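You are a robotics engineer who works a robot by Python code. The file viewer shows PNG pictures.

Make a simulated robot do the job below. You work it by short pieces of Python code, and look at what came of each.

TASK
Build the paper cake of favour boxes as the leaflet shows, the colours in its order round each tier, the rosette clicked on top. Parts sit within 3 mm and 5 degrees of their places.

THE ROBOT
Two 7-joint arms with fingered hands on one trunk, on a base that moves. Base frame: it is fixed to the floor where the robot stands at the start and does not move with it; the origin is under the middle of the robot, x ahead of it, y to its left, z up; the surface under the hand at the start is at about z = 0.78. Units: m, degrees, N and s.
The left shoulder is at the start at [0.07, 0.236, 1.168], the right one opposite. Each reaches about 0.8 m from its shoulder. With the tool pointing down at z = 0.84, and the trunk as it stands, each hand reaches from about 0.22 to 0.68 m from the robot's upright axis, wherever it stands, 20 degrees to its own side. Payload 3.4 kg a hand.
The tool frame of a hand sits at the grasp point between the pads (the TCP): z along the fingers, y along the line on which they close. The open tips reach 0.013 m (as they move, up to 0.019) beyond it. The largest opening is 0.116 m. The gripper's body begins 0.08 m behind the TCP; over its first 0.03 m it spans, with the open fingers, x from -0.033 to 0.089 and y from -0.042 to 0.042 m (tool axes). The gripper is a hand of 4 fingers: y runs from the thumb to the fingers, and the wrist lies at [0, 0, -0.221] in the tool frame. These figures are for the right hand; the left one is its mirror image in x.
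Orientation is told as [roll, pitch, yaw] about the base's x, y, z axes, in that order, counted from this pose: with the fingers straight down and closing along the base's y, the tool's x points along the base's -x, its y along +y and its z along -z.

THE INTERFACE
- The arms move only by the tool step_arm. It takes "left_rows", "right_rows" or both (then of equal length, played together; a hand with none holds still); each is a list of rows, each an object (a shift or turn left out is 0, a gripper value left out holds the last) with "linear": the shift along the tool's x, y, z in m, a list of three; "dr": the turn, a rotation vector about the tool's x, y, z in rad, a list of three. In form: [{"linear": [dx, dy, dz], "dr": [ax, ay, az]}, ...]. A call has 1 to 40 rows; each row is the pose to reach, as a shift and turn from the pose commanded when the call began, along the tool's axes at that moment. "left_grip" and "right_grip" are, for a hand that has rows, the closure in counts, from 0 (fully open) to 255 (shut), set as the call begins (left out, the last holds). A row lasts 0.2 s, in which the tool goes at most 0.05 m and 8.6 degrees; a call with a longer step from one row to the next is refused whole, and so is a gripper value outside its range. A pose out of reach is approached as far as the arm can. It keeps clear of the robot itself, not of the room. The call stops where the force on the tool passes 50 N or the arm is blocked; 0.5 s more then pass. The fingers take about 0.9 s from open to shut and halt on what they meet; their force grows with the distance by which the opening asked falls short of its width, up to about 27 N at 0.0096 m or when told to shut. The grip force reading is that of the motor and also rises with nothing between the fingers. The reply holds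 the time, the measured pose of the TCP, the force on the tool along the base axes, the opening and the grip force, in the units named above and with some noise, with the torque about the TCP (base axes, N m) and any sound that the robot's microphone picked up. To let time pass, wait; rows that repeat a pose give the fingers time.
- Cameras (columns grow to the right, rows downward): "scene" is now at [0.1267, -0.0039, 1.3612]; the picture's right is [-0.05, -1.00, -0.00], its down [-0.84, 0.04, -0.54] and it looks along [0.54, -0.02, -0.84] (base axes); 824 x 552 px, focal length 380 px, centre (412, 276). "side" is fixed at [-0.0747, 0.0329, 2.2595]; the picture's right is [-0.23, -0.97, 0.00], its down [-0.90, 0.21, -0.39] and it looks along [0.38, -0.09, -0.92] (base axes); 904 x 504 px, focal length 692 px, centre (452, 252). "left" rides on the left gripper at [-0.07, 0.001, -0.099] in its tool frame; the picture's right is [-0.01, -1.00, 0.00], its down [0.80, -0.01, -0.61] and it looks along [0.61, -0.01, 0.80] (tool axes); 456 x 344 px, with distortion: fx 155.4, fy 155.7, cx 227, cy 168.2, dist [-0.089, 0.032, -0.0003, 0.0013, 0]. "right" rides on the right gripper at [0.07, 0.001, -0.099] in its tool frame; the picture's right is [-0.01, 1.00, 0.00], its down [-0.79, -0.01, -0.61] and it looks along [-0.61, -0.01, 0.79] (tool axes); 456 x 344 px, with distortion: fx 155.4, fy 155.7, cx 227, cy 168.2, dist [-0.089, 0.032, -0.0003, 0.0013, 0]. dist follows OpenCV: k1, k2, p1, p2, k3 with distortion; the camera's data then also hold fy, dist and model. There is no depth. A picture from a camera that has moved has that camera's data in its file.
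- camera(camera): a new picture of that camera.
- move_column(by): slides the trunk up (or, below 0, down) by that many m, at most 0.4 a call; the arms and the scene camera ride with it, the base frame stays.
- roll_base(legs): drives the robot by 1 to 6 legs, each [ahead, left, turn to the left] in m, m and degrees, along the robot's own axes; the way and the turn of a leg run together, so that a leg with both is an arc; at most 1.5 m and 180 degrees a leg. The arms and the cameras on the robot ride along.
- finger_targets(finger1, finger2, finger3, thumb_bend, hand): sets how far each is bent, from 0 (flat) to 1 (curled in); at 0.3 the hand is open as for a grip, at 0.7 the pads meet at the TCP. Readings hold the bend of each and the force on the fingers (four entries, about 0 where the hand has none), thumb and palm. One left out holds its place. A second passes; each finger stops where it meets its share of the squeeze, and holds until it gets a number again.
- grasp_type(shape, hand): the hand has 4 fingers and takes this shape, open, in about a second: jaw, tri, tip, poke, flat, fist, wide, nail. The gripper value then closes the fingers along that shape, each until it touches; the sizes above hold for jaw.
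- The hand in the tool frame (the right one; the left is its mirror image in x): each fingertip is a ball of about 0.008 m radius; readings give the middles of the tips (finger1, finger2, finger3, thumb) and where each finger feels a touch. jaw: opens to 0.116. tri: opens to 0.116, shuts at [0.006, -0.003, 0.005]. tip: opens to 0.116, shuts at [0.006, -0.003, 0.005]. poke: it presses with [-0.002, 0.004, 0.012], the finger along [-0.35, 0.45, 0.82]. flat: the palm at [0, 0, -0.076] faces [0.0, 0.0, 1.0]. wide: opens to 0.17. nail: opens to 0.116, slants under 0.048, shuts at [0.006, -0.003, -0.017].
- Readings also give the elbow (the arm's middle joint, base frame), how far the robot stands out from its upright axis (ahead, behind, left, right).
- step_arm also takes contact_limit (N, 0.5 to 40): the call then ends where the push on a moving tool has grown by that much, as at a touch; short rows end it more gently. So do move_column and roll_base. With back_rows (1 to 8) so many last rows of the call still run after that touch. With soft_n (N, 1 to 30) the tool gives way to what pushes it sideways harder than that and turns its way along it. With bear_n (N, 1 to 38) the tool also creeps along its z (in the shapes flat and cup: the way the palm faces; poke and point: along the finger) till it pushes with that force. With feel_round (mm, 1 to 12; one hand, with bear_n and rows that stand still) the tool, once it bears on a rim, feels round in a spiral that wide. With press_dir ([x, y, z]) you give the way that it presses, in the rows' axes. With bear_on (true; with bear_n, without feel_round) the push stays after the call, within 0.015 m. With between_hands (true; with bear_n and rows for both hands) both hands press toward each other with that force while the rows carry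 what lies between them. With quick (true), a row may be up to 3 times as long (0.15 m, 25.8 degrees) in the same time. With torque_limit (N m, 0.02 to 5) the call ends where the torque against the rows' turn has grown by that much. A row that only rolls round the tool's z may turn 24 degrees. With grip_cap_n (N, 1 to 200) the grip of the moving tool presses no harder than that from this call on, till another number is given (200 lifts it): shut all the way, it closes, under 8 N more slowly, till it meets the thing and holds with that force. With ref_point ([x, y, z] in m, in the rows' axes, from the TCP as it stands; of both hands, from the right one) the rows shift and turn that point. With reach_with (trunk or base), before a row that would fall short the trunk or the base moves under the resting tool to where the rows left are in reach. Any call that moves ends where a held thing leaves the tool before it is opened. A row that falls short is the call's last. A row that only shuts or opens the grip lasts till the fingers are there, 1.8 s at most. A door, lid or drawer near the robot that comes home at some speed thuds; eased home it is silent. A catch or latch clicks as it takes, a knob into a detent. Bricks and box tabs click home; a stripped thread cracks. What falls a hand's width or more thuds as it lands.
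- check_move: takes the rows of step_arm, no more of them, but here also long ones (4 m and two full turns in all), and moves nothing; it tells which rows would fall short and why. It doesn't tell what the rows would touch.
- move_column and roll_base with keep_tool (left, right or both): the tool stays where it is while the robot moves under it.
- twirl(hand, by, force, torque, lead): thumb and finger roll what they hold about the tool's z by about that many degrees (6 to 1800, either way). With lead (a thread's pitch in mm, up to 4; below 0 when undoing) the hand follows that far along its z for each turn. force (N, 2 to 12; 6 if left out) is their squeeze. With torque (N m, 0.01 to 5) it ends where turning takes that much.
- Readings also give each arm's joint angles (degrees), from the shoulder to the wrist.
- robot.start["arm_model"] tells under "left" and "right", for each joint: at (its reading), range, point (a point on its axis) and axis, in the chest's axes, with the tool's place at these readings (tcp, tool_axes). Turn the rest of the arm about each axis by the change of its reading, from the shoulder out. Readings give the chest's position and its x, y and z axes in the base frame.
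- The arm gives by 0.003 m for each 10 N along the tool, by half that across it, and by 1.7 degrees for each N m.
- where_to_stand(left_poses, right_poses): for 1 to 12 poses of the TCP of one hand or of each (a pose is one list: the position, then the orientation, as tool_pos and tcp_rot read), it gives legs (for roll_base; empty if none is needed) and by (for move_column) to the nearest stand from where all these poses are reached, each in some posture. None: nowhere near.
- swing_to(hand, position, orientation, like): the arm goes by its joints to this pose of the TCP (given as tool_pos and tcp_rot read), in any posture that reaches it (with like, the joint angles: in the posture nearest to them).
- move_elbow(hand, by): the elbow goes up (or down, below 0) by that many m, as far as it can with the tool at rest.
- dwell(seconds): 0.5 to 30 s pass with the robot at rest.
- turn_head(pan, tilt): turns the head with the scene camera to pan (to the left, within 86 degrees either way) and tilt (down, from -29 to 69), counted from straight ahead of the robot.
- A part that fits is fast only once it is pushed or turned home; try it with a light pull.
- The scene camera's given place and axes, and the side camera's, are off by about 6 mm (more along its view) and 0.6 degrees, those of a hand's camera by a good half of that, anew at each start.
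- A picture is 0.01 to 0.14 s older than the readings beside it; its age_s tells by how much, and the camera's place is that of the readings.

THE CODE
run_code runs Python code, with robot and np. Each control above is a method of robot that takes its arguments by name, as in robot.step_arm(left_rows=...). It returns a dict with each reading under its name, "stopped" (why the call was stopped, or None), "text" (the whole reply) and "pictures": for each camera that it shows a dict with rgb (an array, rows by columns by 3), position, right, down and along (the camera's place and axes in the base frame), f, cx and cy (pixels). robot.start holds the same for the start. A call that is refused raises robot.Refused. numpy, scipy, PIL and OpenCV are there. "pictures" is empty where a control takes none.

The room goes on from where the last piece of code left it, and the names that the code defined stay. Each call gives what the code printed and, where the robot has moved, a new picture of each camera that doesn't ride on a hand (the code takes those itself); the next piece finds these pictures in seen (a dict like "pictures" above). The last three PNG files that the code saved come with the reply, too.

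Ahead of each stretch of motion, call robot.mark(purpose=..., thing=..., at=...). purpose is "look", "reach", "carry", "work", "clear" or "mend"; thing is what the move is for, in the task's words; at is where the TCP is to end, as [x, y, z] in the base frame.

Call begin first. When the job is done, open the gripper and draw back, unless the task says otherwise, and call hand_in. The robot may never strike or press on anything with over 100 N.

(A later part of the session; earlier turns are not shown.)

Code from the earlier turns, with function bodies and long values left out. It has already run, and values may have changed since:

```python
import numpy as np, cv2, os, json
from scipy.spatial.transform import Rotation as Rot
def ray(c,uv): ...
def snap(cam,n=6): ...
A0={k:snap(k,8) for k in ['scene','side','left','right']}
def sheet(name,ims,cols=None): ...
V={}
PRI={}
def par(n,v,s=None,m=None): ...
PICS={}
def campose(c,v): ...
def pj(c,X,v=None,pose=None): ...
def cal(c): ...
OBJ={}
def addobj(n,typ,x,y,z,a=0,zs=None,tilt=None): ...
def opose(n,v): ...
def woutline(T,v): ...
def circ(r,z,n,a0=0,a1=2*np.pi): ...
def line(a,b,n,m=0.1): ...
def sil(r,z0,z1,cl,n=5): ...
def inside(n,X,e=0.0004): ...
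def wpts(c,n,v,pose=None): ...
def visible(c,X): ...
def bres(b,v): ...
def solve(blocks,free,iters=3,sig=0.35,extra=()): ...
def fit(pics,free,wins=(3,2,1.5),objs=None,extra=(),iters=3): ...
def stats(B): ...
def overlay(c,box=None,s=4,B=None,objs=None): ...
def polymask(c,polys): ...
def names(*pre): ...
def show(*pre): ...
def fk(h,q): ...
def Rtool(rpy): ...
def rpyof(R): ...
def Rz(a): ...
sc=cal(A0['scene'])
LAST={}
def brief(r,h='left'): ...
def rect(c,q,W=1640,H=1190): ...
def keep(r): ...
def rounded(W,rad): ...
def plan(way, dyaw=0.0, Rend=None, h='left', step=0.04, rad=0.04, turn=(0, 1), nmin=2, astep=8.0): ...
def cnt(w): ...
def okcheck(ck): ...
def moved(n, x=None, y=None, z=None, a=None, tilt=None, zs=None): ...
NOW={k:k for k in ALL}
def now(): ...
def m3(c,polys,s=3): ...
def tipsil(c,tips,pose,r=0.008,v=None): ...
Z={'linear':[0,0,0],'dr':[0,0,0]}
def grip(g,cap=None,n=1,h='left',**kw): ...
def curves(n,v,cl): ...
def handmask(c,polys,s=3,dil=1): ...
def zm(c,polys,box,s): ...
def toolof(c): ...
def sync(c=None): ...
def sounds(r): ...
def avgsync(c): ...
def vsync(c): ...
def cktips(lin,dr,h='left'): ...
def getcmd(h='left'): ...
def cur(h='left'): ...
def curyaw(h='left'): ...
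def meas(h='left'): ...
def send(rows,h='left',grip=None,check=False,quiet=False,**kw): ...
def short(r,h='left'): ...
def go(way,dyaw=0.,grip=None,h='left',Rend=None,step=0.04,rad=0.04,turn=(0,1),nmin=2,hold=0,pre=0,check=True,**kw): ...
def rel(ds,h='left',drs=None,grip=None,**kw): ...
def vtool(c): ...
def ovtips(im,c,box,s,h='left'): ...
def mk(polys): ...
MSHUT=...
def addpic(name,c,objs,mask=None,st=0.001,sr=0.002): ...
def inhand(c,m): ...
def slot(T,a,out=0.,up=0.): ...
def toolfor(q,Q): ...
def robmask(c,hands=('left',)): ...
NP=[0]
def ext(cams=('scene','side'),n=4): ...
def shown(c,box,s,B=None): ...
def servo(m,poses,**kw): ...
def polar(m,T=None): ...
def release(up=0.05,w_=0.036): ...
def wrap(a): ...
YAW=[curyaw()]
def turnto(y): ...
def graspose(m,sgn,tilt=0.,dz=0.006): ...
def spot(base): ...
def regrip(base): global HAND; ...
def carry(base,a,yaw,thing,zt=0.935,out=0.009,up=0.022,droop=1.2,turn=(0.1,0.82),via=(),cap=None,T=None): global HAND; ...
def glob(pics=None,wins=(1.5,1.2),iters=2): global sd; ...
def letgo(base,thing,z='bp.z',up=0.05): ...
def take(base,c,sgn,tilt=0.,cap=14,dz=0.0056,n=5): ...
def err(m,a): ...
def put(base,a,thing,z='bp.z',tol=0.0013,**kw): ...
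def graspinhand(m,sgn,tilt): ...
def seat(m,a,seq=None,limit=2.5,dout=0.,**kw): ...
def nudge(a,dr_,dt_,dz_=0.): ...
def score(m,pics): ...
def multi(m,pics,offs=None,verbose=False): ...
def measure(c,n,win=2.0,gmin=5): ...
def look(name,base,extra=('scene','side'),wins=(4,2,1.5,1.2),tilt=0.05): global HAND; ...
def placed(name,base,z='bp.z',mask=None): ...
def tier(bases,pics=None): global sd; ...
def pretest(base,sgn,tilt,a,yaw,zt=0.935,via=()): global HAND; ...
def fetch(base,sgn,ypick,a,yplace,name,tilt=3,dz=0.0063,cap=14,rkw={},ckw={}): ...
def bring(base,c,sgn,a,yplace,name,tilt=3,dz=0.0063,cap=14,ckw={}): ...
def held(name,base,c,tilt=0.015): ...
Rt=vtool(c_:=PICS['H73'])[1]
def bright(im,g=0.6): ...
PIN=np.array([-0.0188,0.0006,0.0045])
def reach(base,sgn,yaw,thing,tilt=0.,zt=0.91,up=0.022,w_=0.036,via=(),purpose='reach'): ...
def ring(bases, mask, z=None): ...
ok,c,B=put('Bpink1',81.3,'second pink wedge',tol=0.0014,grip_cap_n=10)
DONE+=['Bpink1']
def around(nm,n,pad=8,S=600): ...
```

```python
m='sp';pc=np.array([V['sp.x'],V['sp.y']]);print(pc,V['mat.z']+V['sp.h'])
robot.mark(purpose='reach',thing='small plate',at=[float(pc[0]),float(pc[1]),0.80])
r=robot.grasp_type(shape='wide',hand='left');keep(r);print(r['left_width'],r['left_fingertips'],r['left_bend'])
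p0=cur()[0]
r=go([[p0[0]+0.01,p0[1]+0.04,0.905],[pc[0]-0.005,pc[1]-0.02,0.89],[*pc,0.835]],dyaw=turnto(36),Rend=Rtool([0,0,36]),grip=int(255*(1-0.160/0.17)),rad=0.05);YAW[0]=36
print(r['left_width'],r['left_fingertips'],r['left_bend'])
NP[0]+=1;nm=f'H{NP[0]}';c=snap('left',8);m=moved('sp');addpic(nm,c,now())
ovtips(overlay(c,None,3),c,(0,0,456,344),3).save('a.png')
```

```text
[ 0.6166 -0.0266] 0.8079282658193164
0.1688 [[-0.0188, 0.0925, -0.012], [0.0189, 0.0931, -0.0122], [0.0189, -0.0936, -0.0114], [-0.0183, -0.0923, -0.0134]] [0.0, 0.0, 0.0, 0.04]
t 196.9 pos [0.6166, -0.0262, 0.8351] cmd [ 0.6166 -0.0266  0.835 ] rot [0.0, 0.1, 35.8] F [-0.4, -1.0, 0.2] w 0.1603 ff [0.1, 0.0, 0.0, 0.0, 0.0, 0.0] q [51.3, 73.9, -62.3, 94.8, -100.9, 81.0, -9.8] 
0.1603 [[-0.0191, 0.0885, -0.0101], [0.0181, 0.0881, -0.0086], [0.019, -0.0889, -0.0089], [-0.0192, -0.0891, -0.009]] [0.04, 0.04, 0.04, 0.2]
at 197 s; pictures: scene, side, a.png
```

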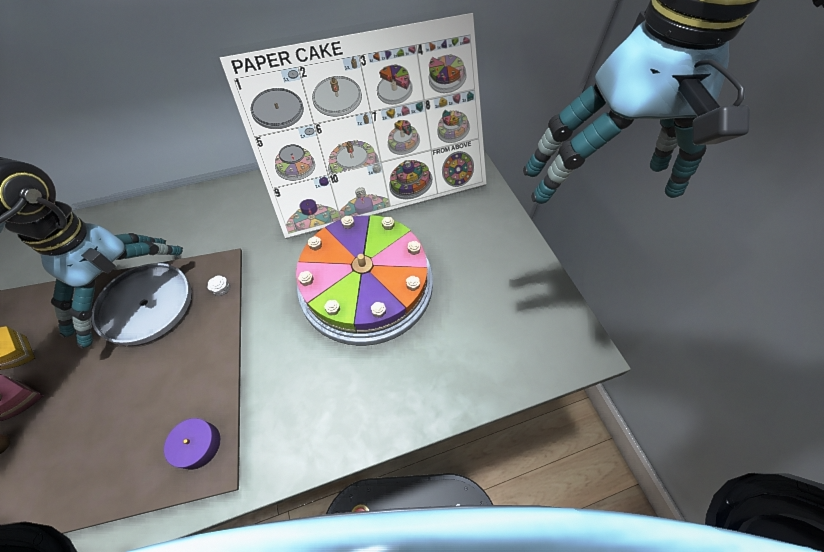

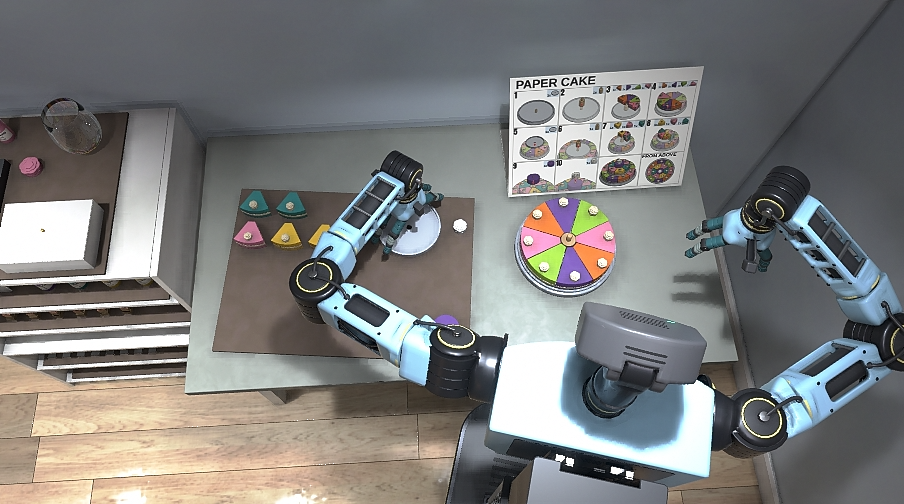

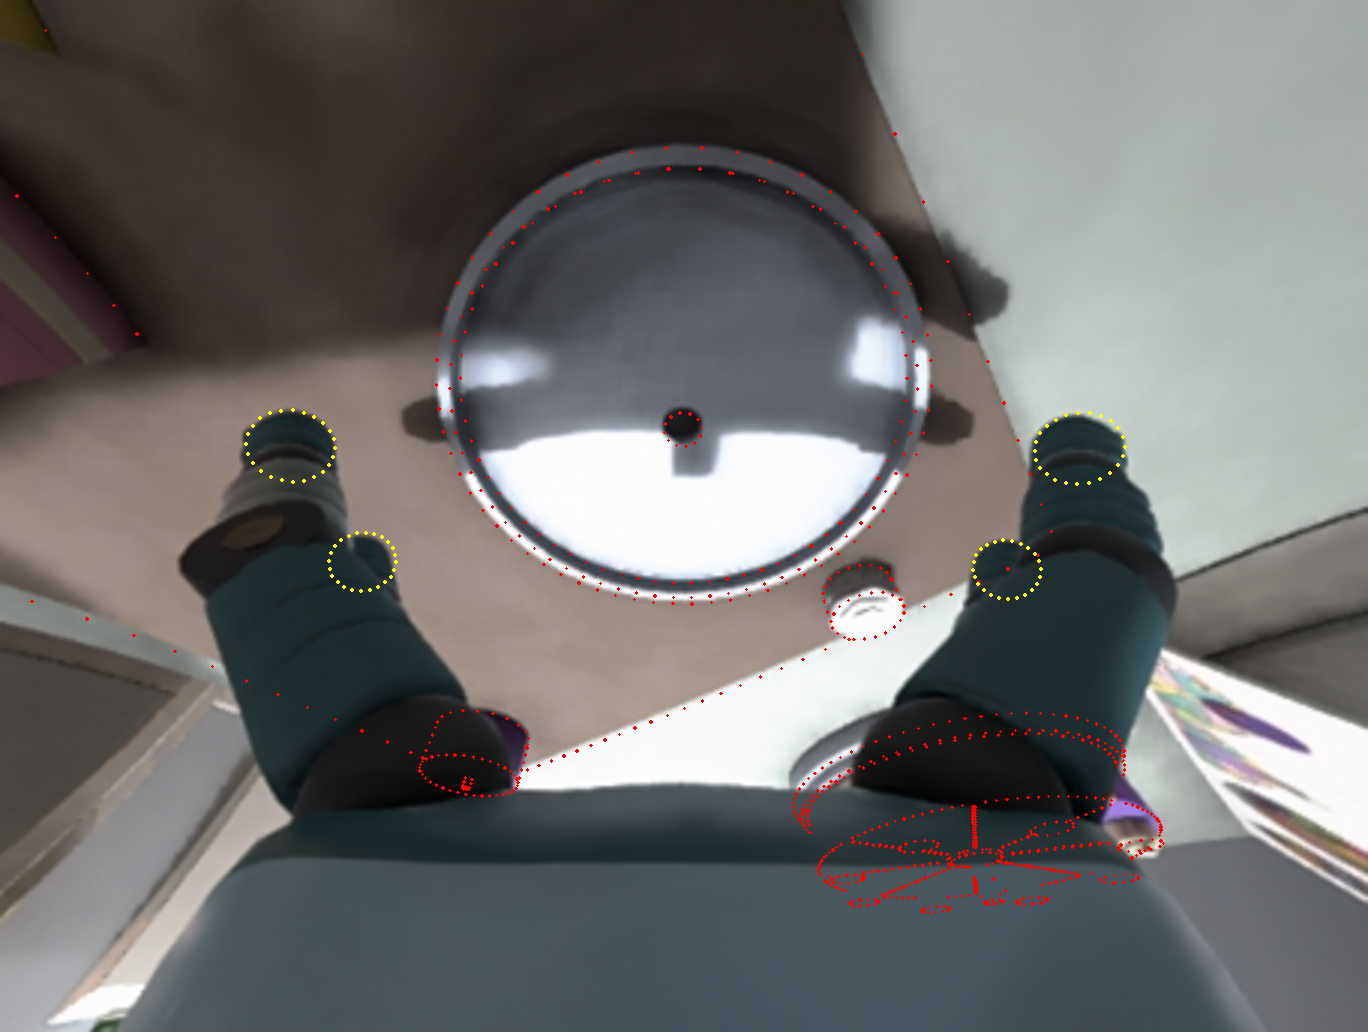

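```python
_curves2=curves
par('sp.b',0.008,0.002)
def curves(n,v,cl):
    X,t,w,ci=_curves2(n,v,cl)
    if OBJ[n]['typ']=='sp': X=X.copy();X[ci==3,2]=v['sp.b']
    return X,t,w,ci
_inside=inside
def inside(n,X,e=0.0004):
    if OBJ[n]['typ']!='sp': return _inside(n,X,e)
    p,R=opose(n,V);Y=(X-p)@R;r=np.hypot(Y[:,0],Y[:,1]);z=Y[:,2]
    return (r<V['sp.ro']-e)&(z>V['sp.b']+e)&(((z<V['sp.f']-e)&(r>V['sp.hr']+e))|((z<V['sp.h']-e)&(r>V['sp.ri']+e)))
WIDE=mk([[(0,1032),(285,810),(200,600),(172,555),(220,490),(238,430),(265,403),(325,405),(345,450),(355,525),(400,540),(410,610),(470,690),(535,740),(535,785),(835,785),(850,720),(890,690),(960,600),(965,540),(1020,530),(1025,440),(1055,405),(1115,410),(1170,520),(1185,610),(1125,810),(1300,1032)]])
c['mask']=WIDE
X,B=tier(DONE);PICS[nm]['objs']=now()
sd,B=fit([nm]+X,names(nm,m,*X),wins=(3,2,1.5,1.2));show(m,nm);print(stats(B))
p,R=vtool(c);Rg=Rtool([0,0,36]);pg=np.array([V[m+'.x'],V[m+'.y'],V['mat.z']+0.0140-0.003])-Rg@[0,0.0005,0];d=pg-p;dr=Rot.from_matrix(Rg@R.T).as_rotvec();print(d,np.degrees(dr))
f=[(0.7,0.1),(1,0.33),(1,0.6),(1,0.83),(1,0.96),(1,1)]
r=rel([[d[0]*a,d[1]*a,d[2]*b] for a,b in f],drs=[dr*a for a,b in f],grip=int(255*(1-0.153/0.17)));print(r['left_fingertips'])
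r=send([Z]*5,grip=255,grip_cap_n=8);print(LAST['touch'],r['left_fingertips'],r['left_finger_force'])
NP[0]+=1;nm=f'H{NP[0]}';c=snap('left',8);m=moved(NOW['sp'],z=V['mat.z'],tilt=0.02,zs=0.001);addpic(nm,c,now())
ovtips(overlay(c,None,3),c,(0,0,456,344),3).save('a.png')
```

```text
Borange1#11: arc 107.0 ang 35.86 yaw 36.68 dz 0.0 tilt(out up,ccw up) 0.0 0.0
   Bpurple2#12: arc 106.2 ang -8.10 yaw -8.79 dz 0.0 tilt(out up,ccw up) 0.0 0.0
   Bgreen2#11: arc 106.3 ang -54.63 yaw -53.93 dz 0.0 tilt(out up,ccw up) 0.0 0.0
   Bpink2#10: arc 106.0 ang -98.92 yaw -98.75 dz 0.0 tilt(out up,ccw up) 0.0 0.0
   Borange2#14: arc 106.4 ang -143.24 yaw -143.21 dz 0.0 tilt(out up,ccw up) 0.0 0.0
   Bpurple1#10: arc 106.5 ang 172.17 yaw 171.44 dz 0.0 tilt(out up,ccw up) 0.0 0.0
   Bgreen1#9: arc 106.5 ang 126.21 yaw 126.28 dz 0.0 tilt(out up,ccw up) 0.0 0.0
   Bpink1#6: arc 107.5 ang 80.70 yaw 80.94 dz 0.0 tilt(out up,ccw up) 0.0 0.0
{'sp#1.x': (616.6, 0.1), 'sp#1.y': (-26.7, 0.1), 'H106.ptx': (0.0, 0.2), 'H106.prx': (1.5, 0.8), 'H106.pty': (-0.9, 0.2), 'H106.pry': (1.8, 1.4), 'H106.ptz': (1.4, 0.1), 'H106.prz': (-1.7, 0.7)}
{'H106': (139, 0.22), 'X107sc': (604, 0.22), 'X108si': (732, 0.21)}
[-0.0004 -0.0003 -0.0377] [ 0.0267 -0.1055  0.3713]
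t 198.6 pos [0.6152, -0.0265, 0.797] cmd [ 0.6162 -0.0269  0.7973] rot [0.0, 0.2, 36.2] F [0.6, 0.4, -0.6] w 0.1538 ff [0.1, 0.0, 0.0, 0.0, 0.1, 0.1] q [48.2, 71.4, -64.0, 91.5, -102.9, 76.3, -10.0] 
[[-0.0189, 0.0857, -0.0068], [0.0194, 0.0853, -0.0062], [0.0193, -0.0854, -0.0074], [-0.0193, -0.0853, -0.0072]]
t 199.9 pos [0.6162, -0.0267, 0.8004] cmd [ 0.6162 -0.0269  0.7973] rot [0.0, 0.2, 36.2] F [0.9, 0.2, 4.0] w 0.1442 ff [7.3, 5.1, 5.1, 0.0, 7.5, 0.1] q [48.3, 71.4, -64.0, 91.5, -102.8, 76.4, -10.0] 
[[-0.0177, 0.0705, -0.0092], [0.0181, 0.0708, -0.0096], [0.0181, -0.0707, -0.0098], [-0.0179, -0.0695, -0.0092]] [[-0.0192, 0.0791, -0.0044], [0.0193, 0.0791, -0.0022], [0.019, -0.0789, -0.0034], [-0.0193, -0.0773, -0.0032]] 7.7
at 200 s; pictures: scene, side, a.png
```

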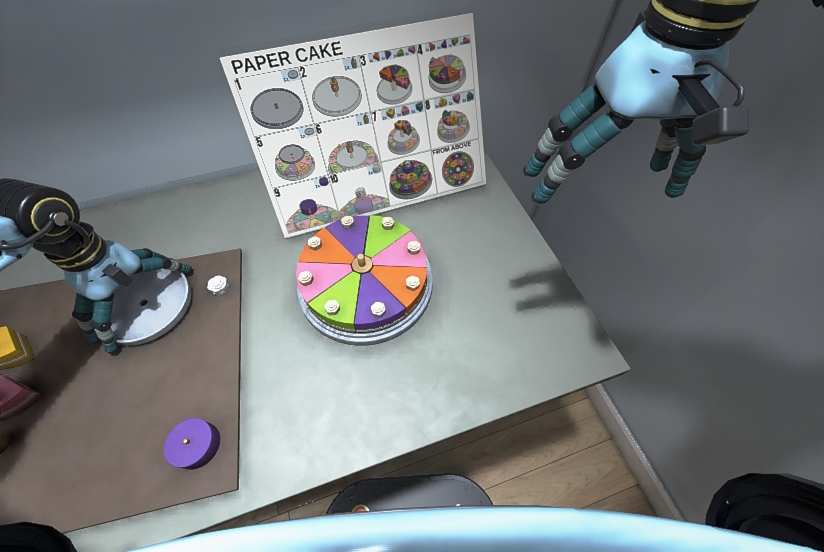

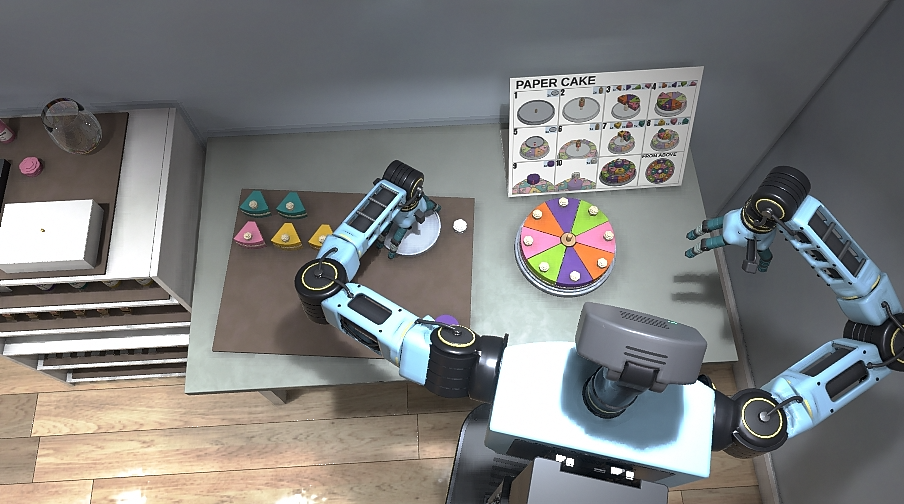

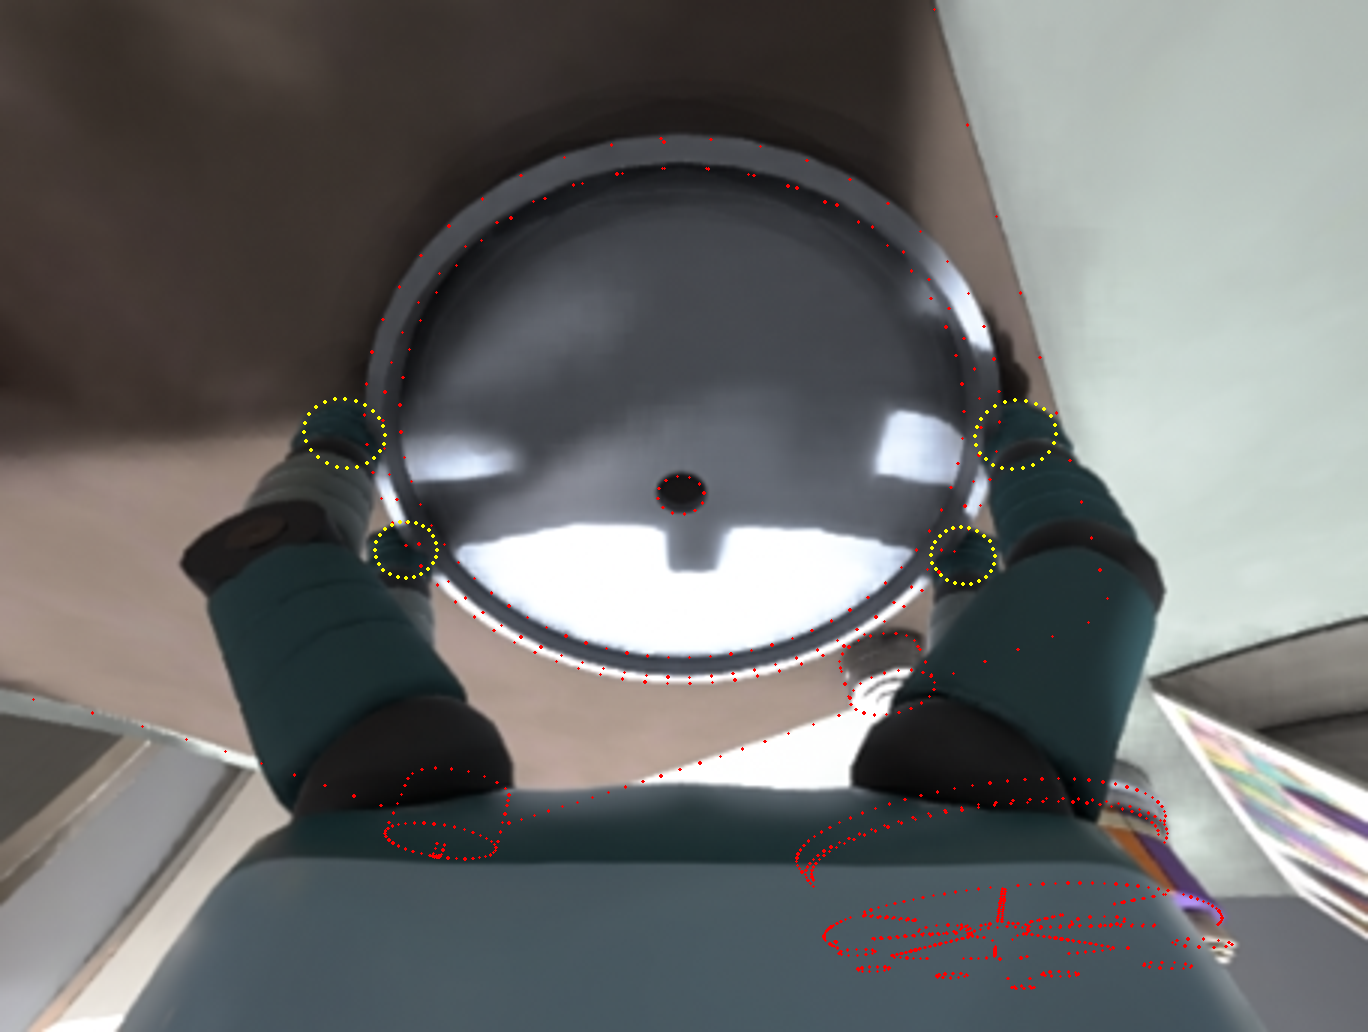

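```python
WSH=mk([[(0,1032),(285,810),(200,600),(172,555),(245,490),(295,425),(320,393),(370,397),(388,440),(375,500),(385,520),(440,530),(442,640),(470,690),(535,740),(535,785),(835,785),(850,720),(920,660),(922,540),(985,510),(975,420),(1000,393),(1050,400),(1150,530),(1175,600),(1110,810),(1300,1032)]])
c['mask']=WSH
sd,B=fit([nm],names(nm,m),wins=(3,2,1.5,1.2));HAND=inhand(c,m);print(stats(B),HAND[0],np.degrees(Rot.from_matrix(opose(m,V)[1]).as_rotvec()))
robot.mark(purpose='carry',thing='small plate onto the thick column',at=[V['bp.x'],V['bp.y'],0.851])
r=rel([[0,0,0.003],[0,0,0.009],[0,0,0.017],[0,0,0.023]]);print(LAST['touch'],r['left_fingertips'])
def held(name,base,c,tilt=0.015,mask=None):
    addpic(name,c,[],mask=MSHUT if mask is None else mask); p,R=toolof(c); q=p+R@HAND[0]; Q=R@HAND[1]; a=np.arctan2(Q[1,0],Q[0,0])
    m=moved(NOW[base],q[0],q[1],q[2],a,tilt=0.015,zs=0.002); tv=Rot.from_matrix(Q@Rz(np.degrees(a)).T).as_rotvec()
    par(m+'.tx',tv[0],tilt);par(m+'.ty',tv[1],tilt)
    if m+'.a' in V: PRI[m+'.a']=(a,0.003)
    c['objs']=now(); return m
def look(name,base,extra=('scene','side'),mask=None,tilt=0.012):
    global HAND
    c=snap('left',8);m=held(name,base,c,tilt,mask);X=ext(extra);oth=[o for o in now() if o!=m]
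    t0_=vtool(c)[0]
    fit([name]+X,names(name,*X),wins=(3,2,1.5),objs=oth,iters=2);d=vtool(c)[0]-t0_
    for a,x in zip('xyz',d): V[m+'.'+a]+=x;PRI[m+'.'+a]=(V[m+'.'+a],PRI[m+'.'+a][1])
    fit([name],names(m),wins=(4,2.5),objs=[m]);sc_=multi(m,[name]+X)[1]
    sd,B=fit([name]+X,names(name,m,*X),wins=(1.5,1.2),iters=2)
    HAND=inhand(c,m);print(stats(B),sc_,'sd',[round(float(sd[m+'.'+a])*1000,1) for a in('x','y','z','a','tx','ty') if m+'.'+a in sd]);print('  tool',vtool(c)[0],'in hand',HAND[0],rpyof(HAND[1]))
    if OBJ[m]['typ'] in('B','S'): print('  ',polar(m))
    else: print('  ',m,opose(m,V)[0],'tilt',np.degrees([V[m+'.tx'],V[m+'.ty']]))
    return m,c,X,B
NP[0]+=1;m,c,X,B=look(f'H{NP[0]}','sp',mask=WSH)
bright(overlay(c,(50,0,400,260),4,B)).save('a.png')
```

```text
{'H109': (109, 0.21)} [0.0003 0.0005 0.0115] [0.0705 0.0258 0.    ]
t 201.2 pos [0.6153, -0.0272, 0.8199] cmd [ 0.6162 -0.0269  0.8203] rot [-0.1, 0.2, 36.2] F [-1.2, -0.3, -0.3] w 0.1436 ff [6.8, 5.1, 4.8, 0.0, 7.1, 0.0] q [49.7, 72.9, -62.7, 93.6, -101.7, 79.0, -9.6] 
[[-0.0182, 0.0708, -0.007], [0.0174, 0.0713, -0.0084], [0.0184, -0.0704, -0.0084], [-0.0183, -0.07, -0.0079]] [[-0.0192, 0.0791, -0.0044], [0.0193, 0.0791, -0.0022], [0.019, -0.0789, -0.0034], [-0.0193, -0.0773, -0.0032]]
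{'H110': (119, 0.36), 'X111sc': (572, 0.22), 'X112si': (718, 0.2)} [163, 160, 156, 163, 162, 76] sd [0.2, 0.1, 0.3, 1.9, 2.1]
  tool [ 0.6168 -0.0269  0.8203] in hand [-0.      0.0007  0.0121] [-0.5097 -0.6861 36.1862]
   sp#3 [ 0.6164 -0.0263  0.8082] tilt [ 0.4497 -0.4989]
at 201 s; pictures: scene, side, a.png
```

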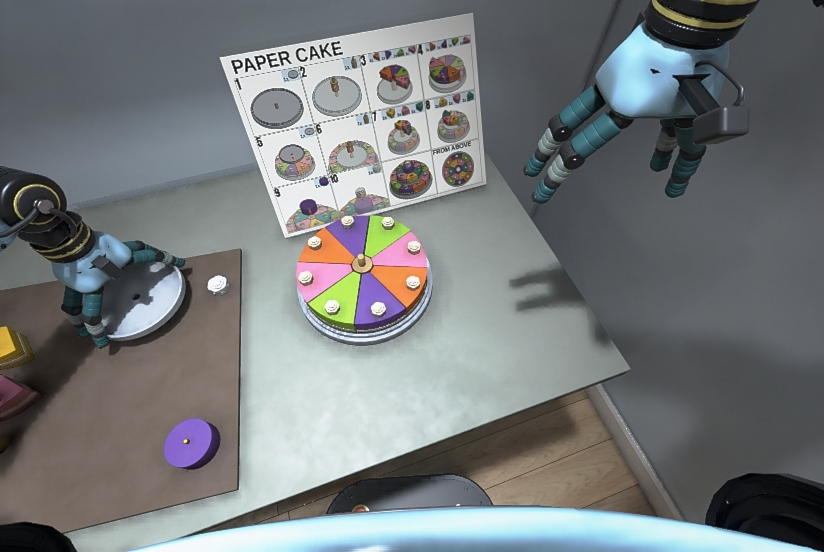

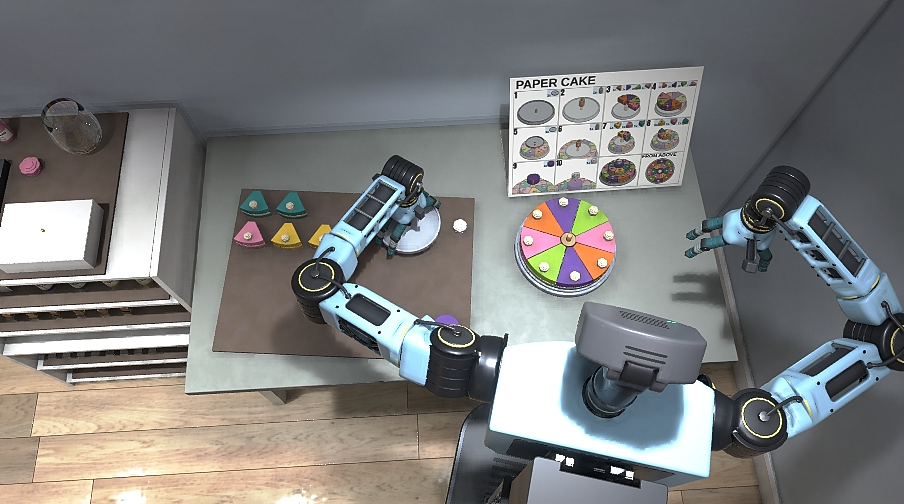

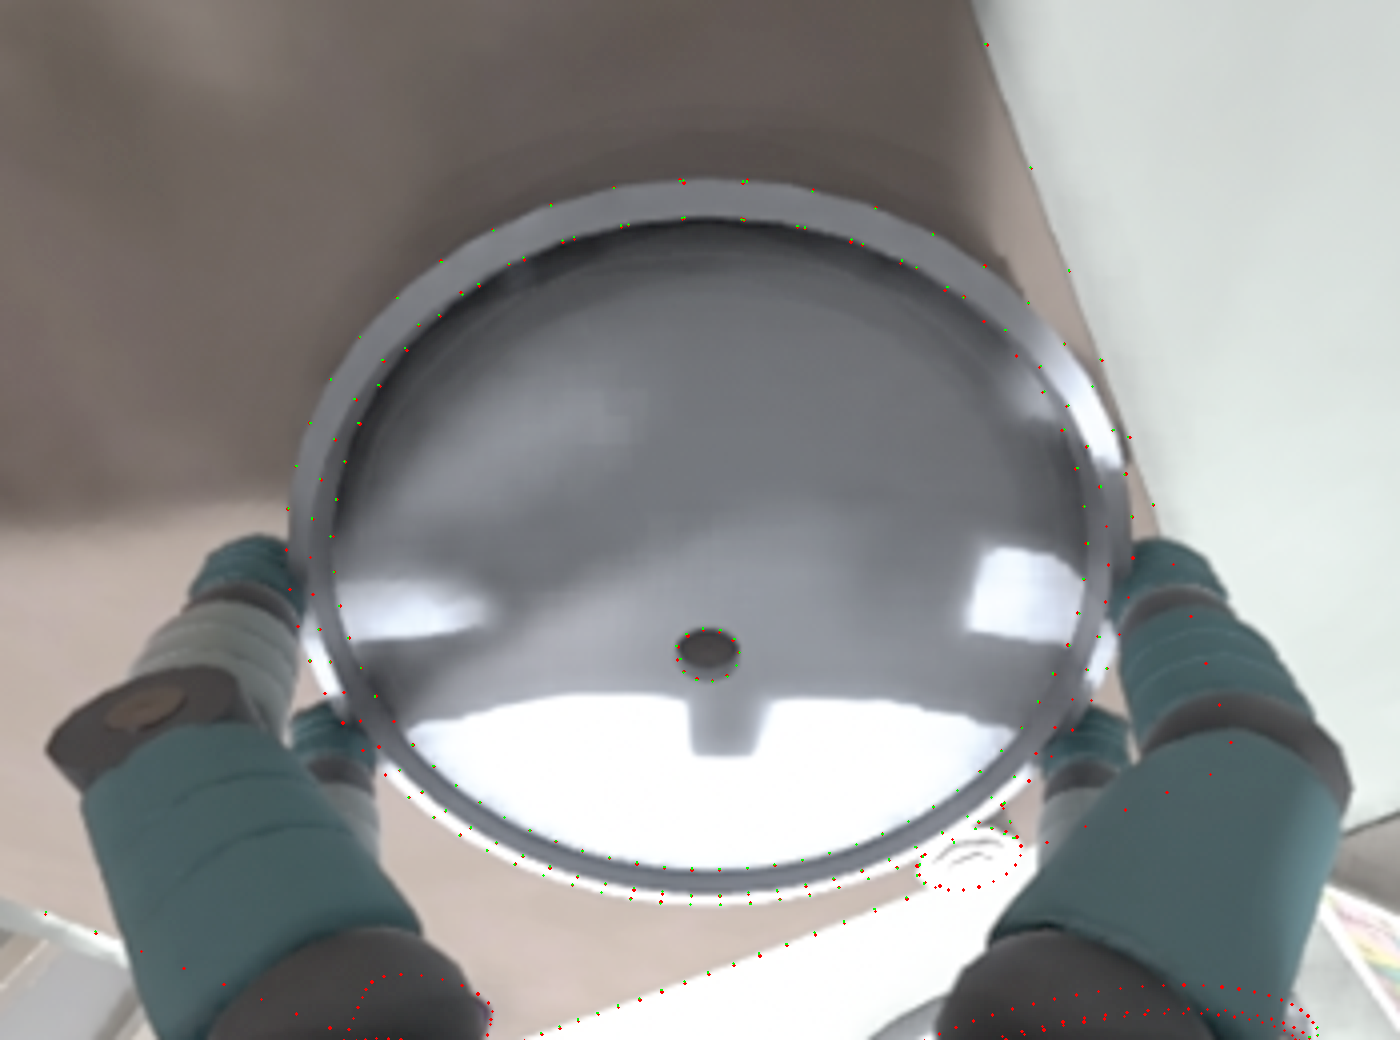

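```python
mc=moved(NOW['colF'],z='bp.z');pp=['H103','X104sc','X107sc','X108si','X111sc','X112si']
for p in pp: PICS[p]['objs']=[mc if o.startswith('colF') else o for o in PICS[p]['objs']]
sd,B=fit(pp,names(mc),wins=(2,1.5,1.2),objs=[mc]);show(mc,'bp')
CC=np.array([V[mc+'.x'],V[mc+'.y']]);zsh=V['bp.z']+V['colF.h']
Rt=Rtool([0,0,36]);pt=np.array([*CC,zsh+0.029])-Rt@HAND[0];p0=cur()[0]
r=go([[p0[0],p0[1],0.897],[pt[0],pt[1],0.897],pt],Rend=Rt,rad=0.04,step=0.04);print(LAST['touch'])
NP[0]+=1;m,c,X,B=look(f'H{NP[0]}','sp',mask=WSH);print('offset',(opose(m,V)[0]-[*CC,zsh])*1000)
bright(overlay(c,(50,0,400,260),4,B)).save('a.png')
```

```text
{'bp.ro': (111.6, 0.0), 'bp.ri': (107.4, 0.0), 'bp.h': (7.9, 0.0), 'bp.pr': (5.8, 0.0), 'bp.ph': (23.4, 0.0), 'bp.x': (488.1, 0.0), 'bp.y': (-368.4, 0.0), 'bp.z': (795.9, 0.0), 'bp.rb': (116.5, 0.0), 'colF#4.x': (488.6, 0.1), 'colF#4.y': (-368.4, 0.1)}
t 205.1 pos [0.4896, -0.3699, 0.8808] cmd [ 0.489  -0.369   0.8798] rot [0.0, -0.1, 35.9] F [-0.5, -0.2, 0.9] w 0.1436 ff [6.4, 4.6, 4.4, 0.0, 6.7, 0.0] q [66.6, 21.5, -71.2, 89.6, -112.3, 98.8, 33.7] 
[[-0.0181, 0.0712, -0.0069], [0.0169, 0.0703, -0.0069], [0.0182, -0.0714, -0.0064], [-0.0181, -0.07, -0.0085]]
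{'H113': (162, 0.33), 'X114sc': (297, 0.26), 'X115si': (522, 0.15)} [174, 171, 173, 172, 172, 88] sd [0.1, 0.1, 0.2, 1.9, 1.9]
  tool [ 0.4903 -0.3699  0.8791] in hand [0.0001 0.0003 0.013 ] [-0.3641 -0.5156 35.9639]
   sp#4 [ 0.4901 -0.3696  0.8662] tilt [ 0.7089 -0.5199]
offset [ 1.5218 -1.1999 27.53  ]
at 205 s; pictures: scene, side, a.png
```

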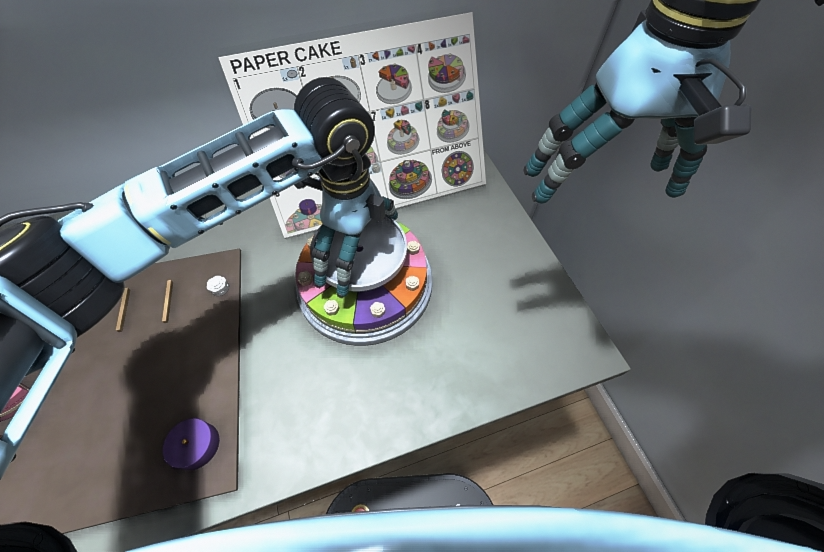

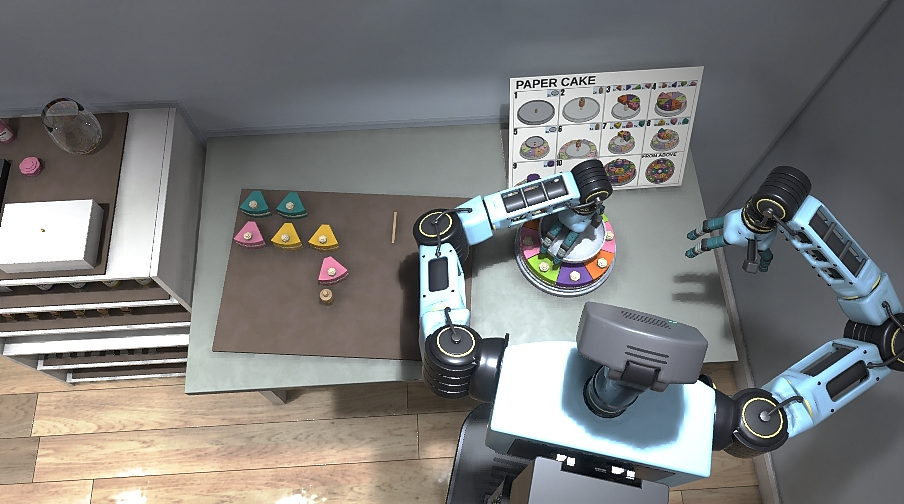

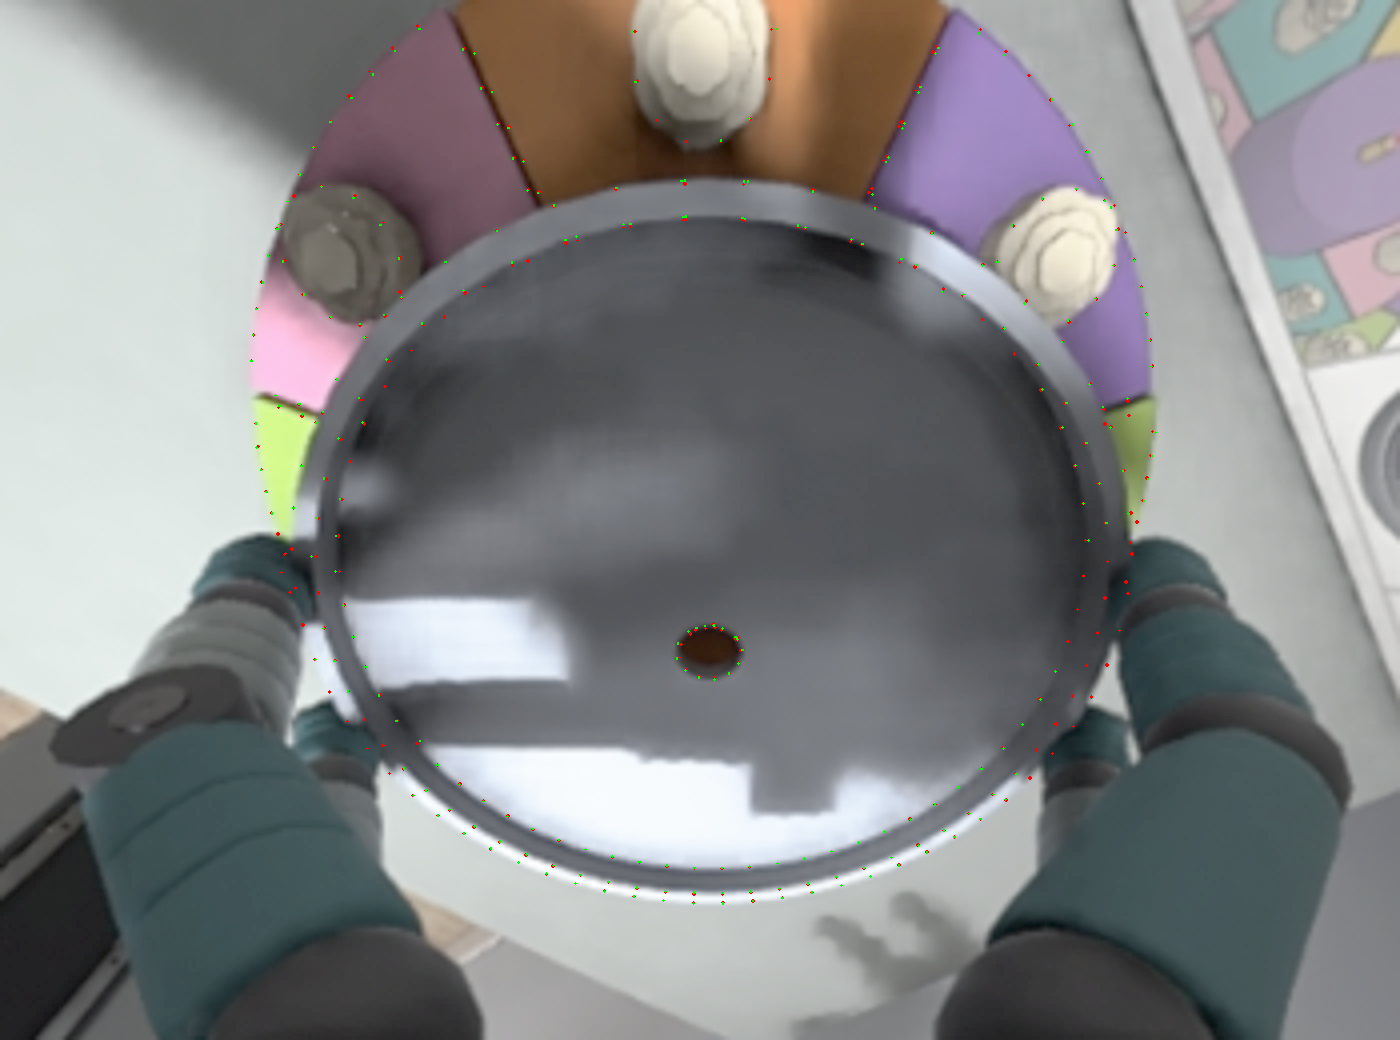

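```python
q,Q=opose(m,V);zt=zsh-V['sp.b'];u0=q[2]-zt;print(u0,V['sp.b'])
us=[u0-0.003,u0-0.007,0.025,0.023,0.021,0.018,0.014,0.010,0.006,0.003,0.001,-0.0005,-0.0015]
r=servo(m,[(np.array([*CC,zt+u]),np.eye(3)) for u in us],contact_limit=2.5);print(LAST['touch'])
NP[0]+=1;m,c,X,B=look(f'H{NP[0]}','sp',mask=WSH);print('offset',(opose(m,V)[0]-[*CC,zt])*1000)
bright(overlay(c,(50,0,400,260),4,B)).save('a.png')
```

```text
0.03553004766274659 0.008
t 208.1 pos [0.4891, -0.3679, 0.8456] cmd [ 0.4876 -0.3676  0.8427] rot [-0.4, 0.8, 36.0] F [-0.5, -0.1, 0.3] w 0.1437 ff [6.5, 4.9, 4.0, 0.0, 7.5, 0.1] q [63.3, 22.4, -73.0, 88.7, -114.5, 94.1, 32.5] 
[[-0.0184, 0.0712, -0.0069], [0.0171, 0.0714, -0.0067], [0.0176, -0.0708, -0.0071], [-0.0165, -0.0694, -0.0065]]
{'H116': (179, 0.28), 'X117sc': (278, 0.23), 'X118si': (505, 0.14)} [189, 190, 189, 190, 189, 90] sd [0.1, 0.1, 0.1, 1.7, 1.8]
  tool [ 0.4891 -0.3678  0.8439] in hand [0.0003 0.0004 0.013 ] [-0.1445 -0.4543 35.8486]
   sp#5 [ 0.4885 -0.3677  0.831 ] tilt [-0.5521  0.0338]
offset [-0.0952  0.7116  0.3421]
at 208 s; pictures: scene, side, a.png
```

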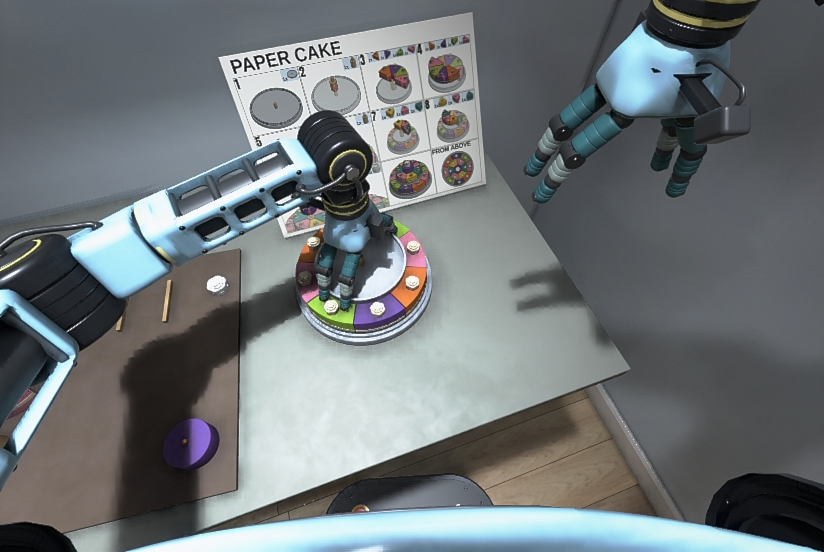

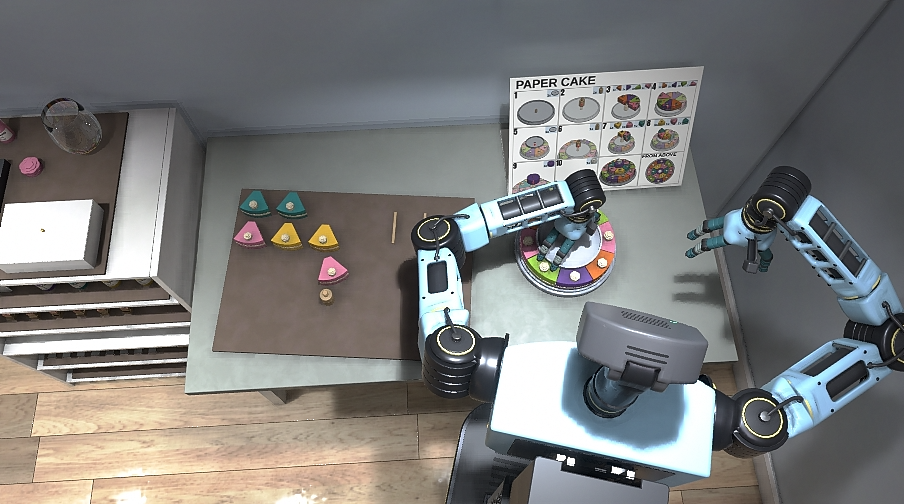

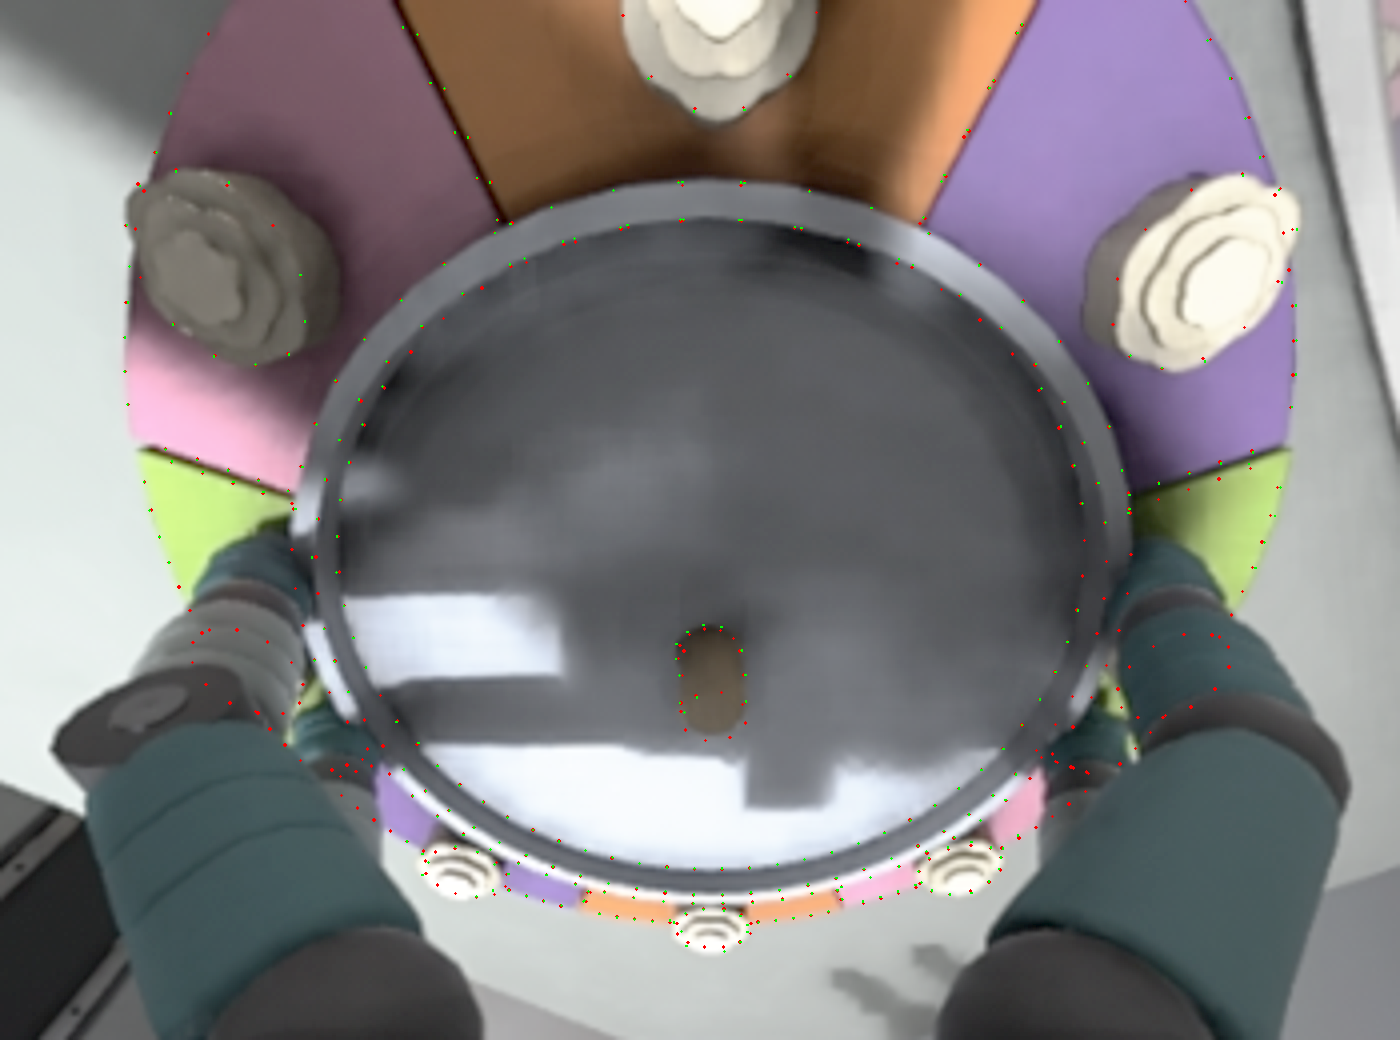

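```python
p=cur()[0];robot.mark(purpose='clear',thing='small plate',at=[float(p[0]),float(p[1]),float(p[2]+0.06)])
r=rel([[0,0,z] for z in[0,0.0003,0.002,0.009,0.025,0.045,0.06]],grip=int(round(255*(1-0.153/0.17))));print(r['left_fingertips'])
NP[0]+=1;nm=f'H{NP[0]}';c=snap('left',8);m=moved(NOW['sp'],z=zt,tilt=0.01,zs=0.002);addpic(nm,c,now(),mask=WIDE|WSH);X=ext()
sd,B=fit([nm]+X,names(nm,m,*X),wins=(3,2,1.5,1.2));print(stats(B));print((opose(m,V)[0]-[*CC,zt])*1000,np.degrees([V[m+'.tx'],V[m+'.ty']]))
bright(overlay(c,(50,0,400,260),4,B)).save('a.png')
# room for the fingers round the thin column
def room(g,R,skip,w_=0.036):
    # least distance of the fingertips (and the links above them) from other parts, with the pinch point at g
    p=g-R@PIN;best=0.03;rng=np.random.default_rng(0);D=rng.normal(size=(300,3));D/=np.linalg.norm(D,axis=1,keepdims=True)
    Cs=[p+R@[x,s*(w_/2+0.008+k*0.005),0.0045-k*0.012] for x in(-0.019,0.019) for s in(-1,1) for k in(0,1)]
    for rr in np.arange(0.008,0.03,0.002):
        Q=(np.array(Cs)[:,None,:]+D[None]*rr).reshape(-1,3)
        if any(inside(o,Q,0).any() for o in now() if o not in skip and OBJ[o]['typ']!='mat'): return round(rr-0.008,3)
    return 0.022
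g=np.array([V['colN.x'],V['colN.y'],V['mat.z']+V['colN.h']-0.009])
print(g,[(y,room(g,Rtool([0,0,y]),['colN'],0.042)) for y in range(-60,120,15)])
```

```text
t 210.7 pos [0.4891, -0.3674, 0.9029] cmd [ 0.4876 -0.3676  0.9027] rot [-0.5, 0.8, 36.0] F [0.6, 0.2, 0.8] w 0.1511 ff [0.1, 0.0, 0.1, 0.0, 0.0, 0.0] q [68.2, 22.8, -69.5, 92.0, -109.8, 100.7, 34.6] 
[[-0.0177, 0.0845, -0.0076], [0.0189, 0.0844, -0.0069], [0.0181, -0.0841, -0.0061], [-0.0193, -0.0827, -0.0066]]
{'H119': (266, 0.23), 'X120sc': (299, 0.21), 'X121si': (525, 0.14)}
[0.0705 1.0416 0.287 ] [0.0321 0.1497]
[0.4857 0.1852 0.8158] [(-60, np.float64(0.008)), (-45, np.float64(0.014)), (-30, 0.022), (-15, 0.022), (0, 0.022), (15, np.float64(0.02)), (30, np.float64(0.012)), (45, np.float64(0.004)), (60, np.float64(0.0)), (75, np.float64(0.0)), (90, np.float64(0.0)), (105, np.float64(0.0))]
at 211 s; pictures: scene, side, a.png
```

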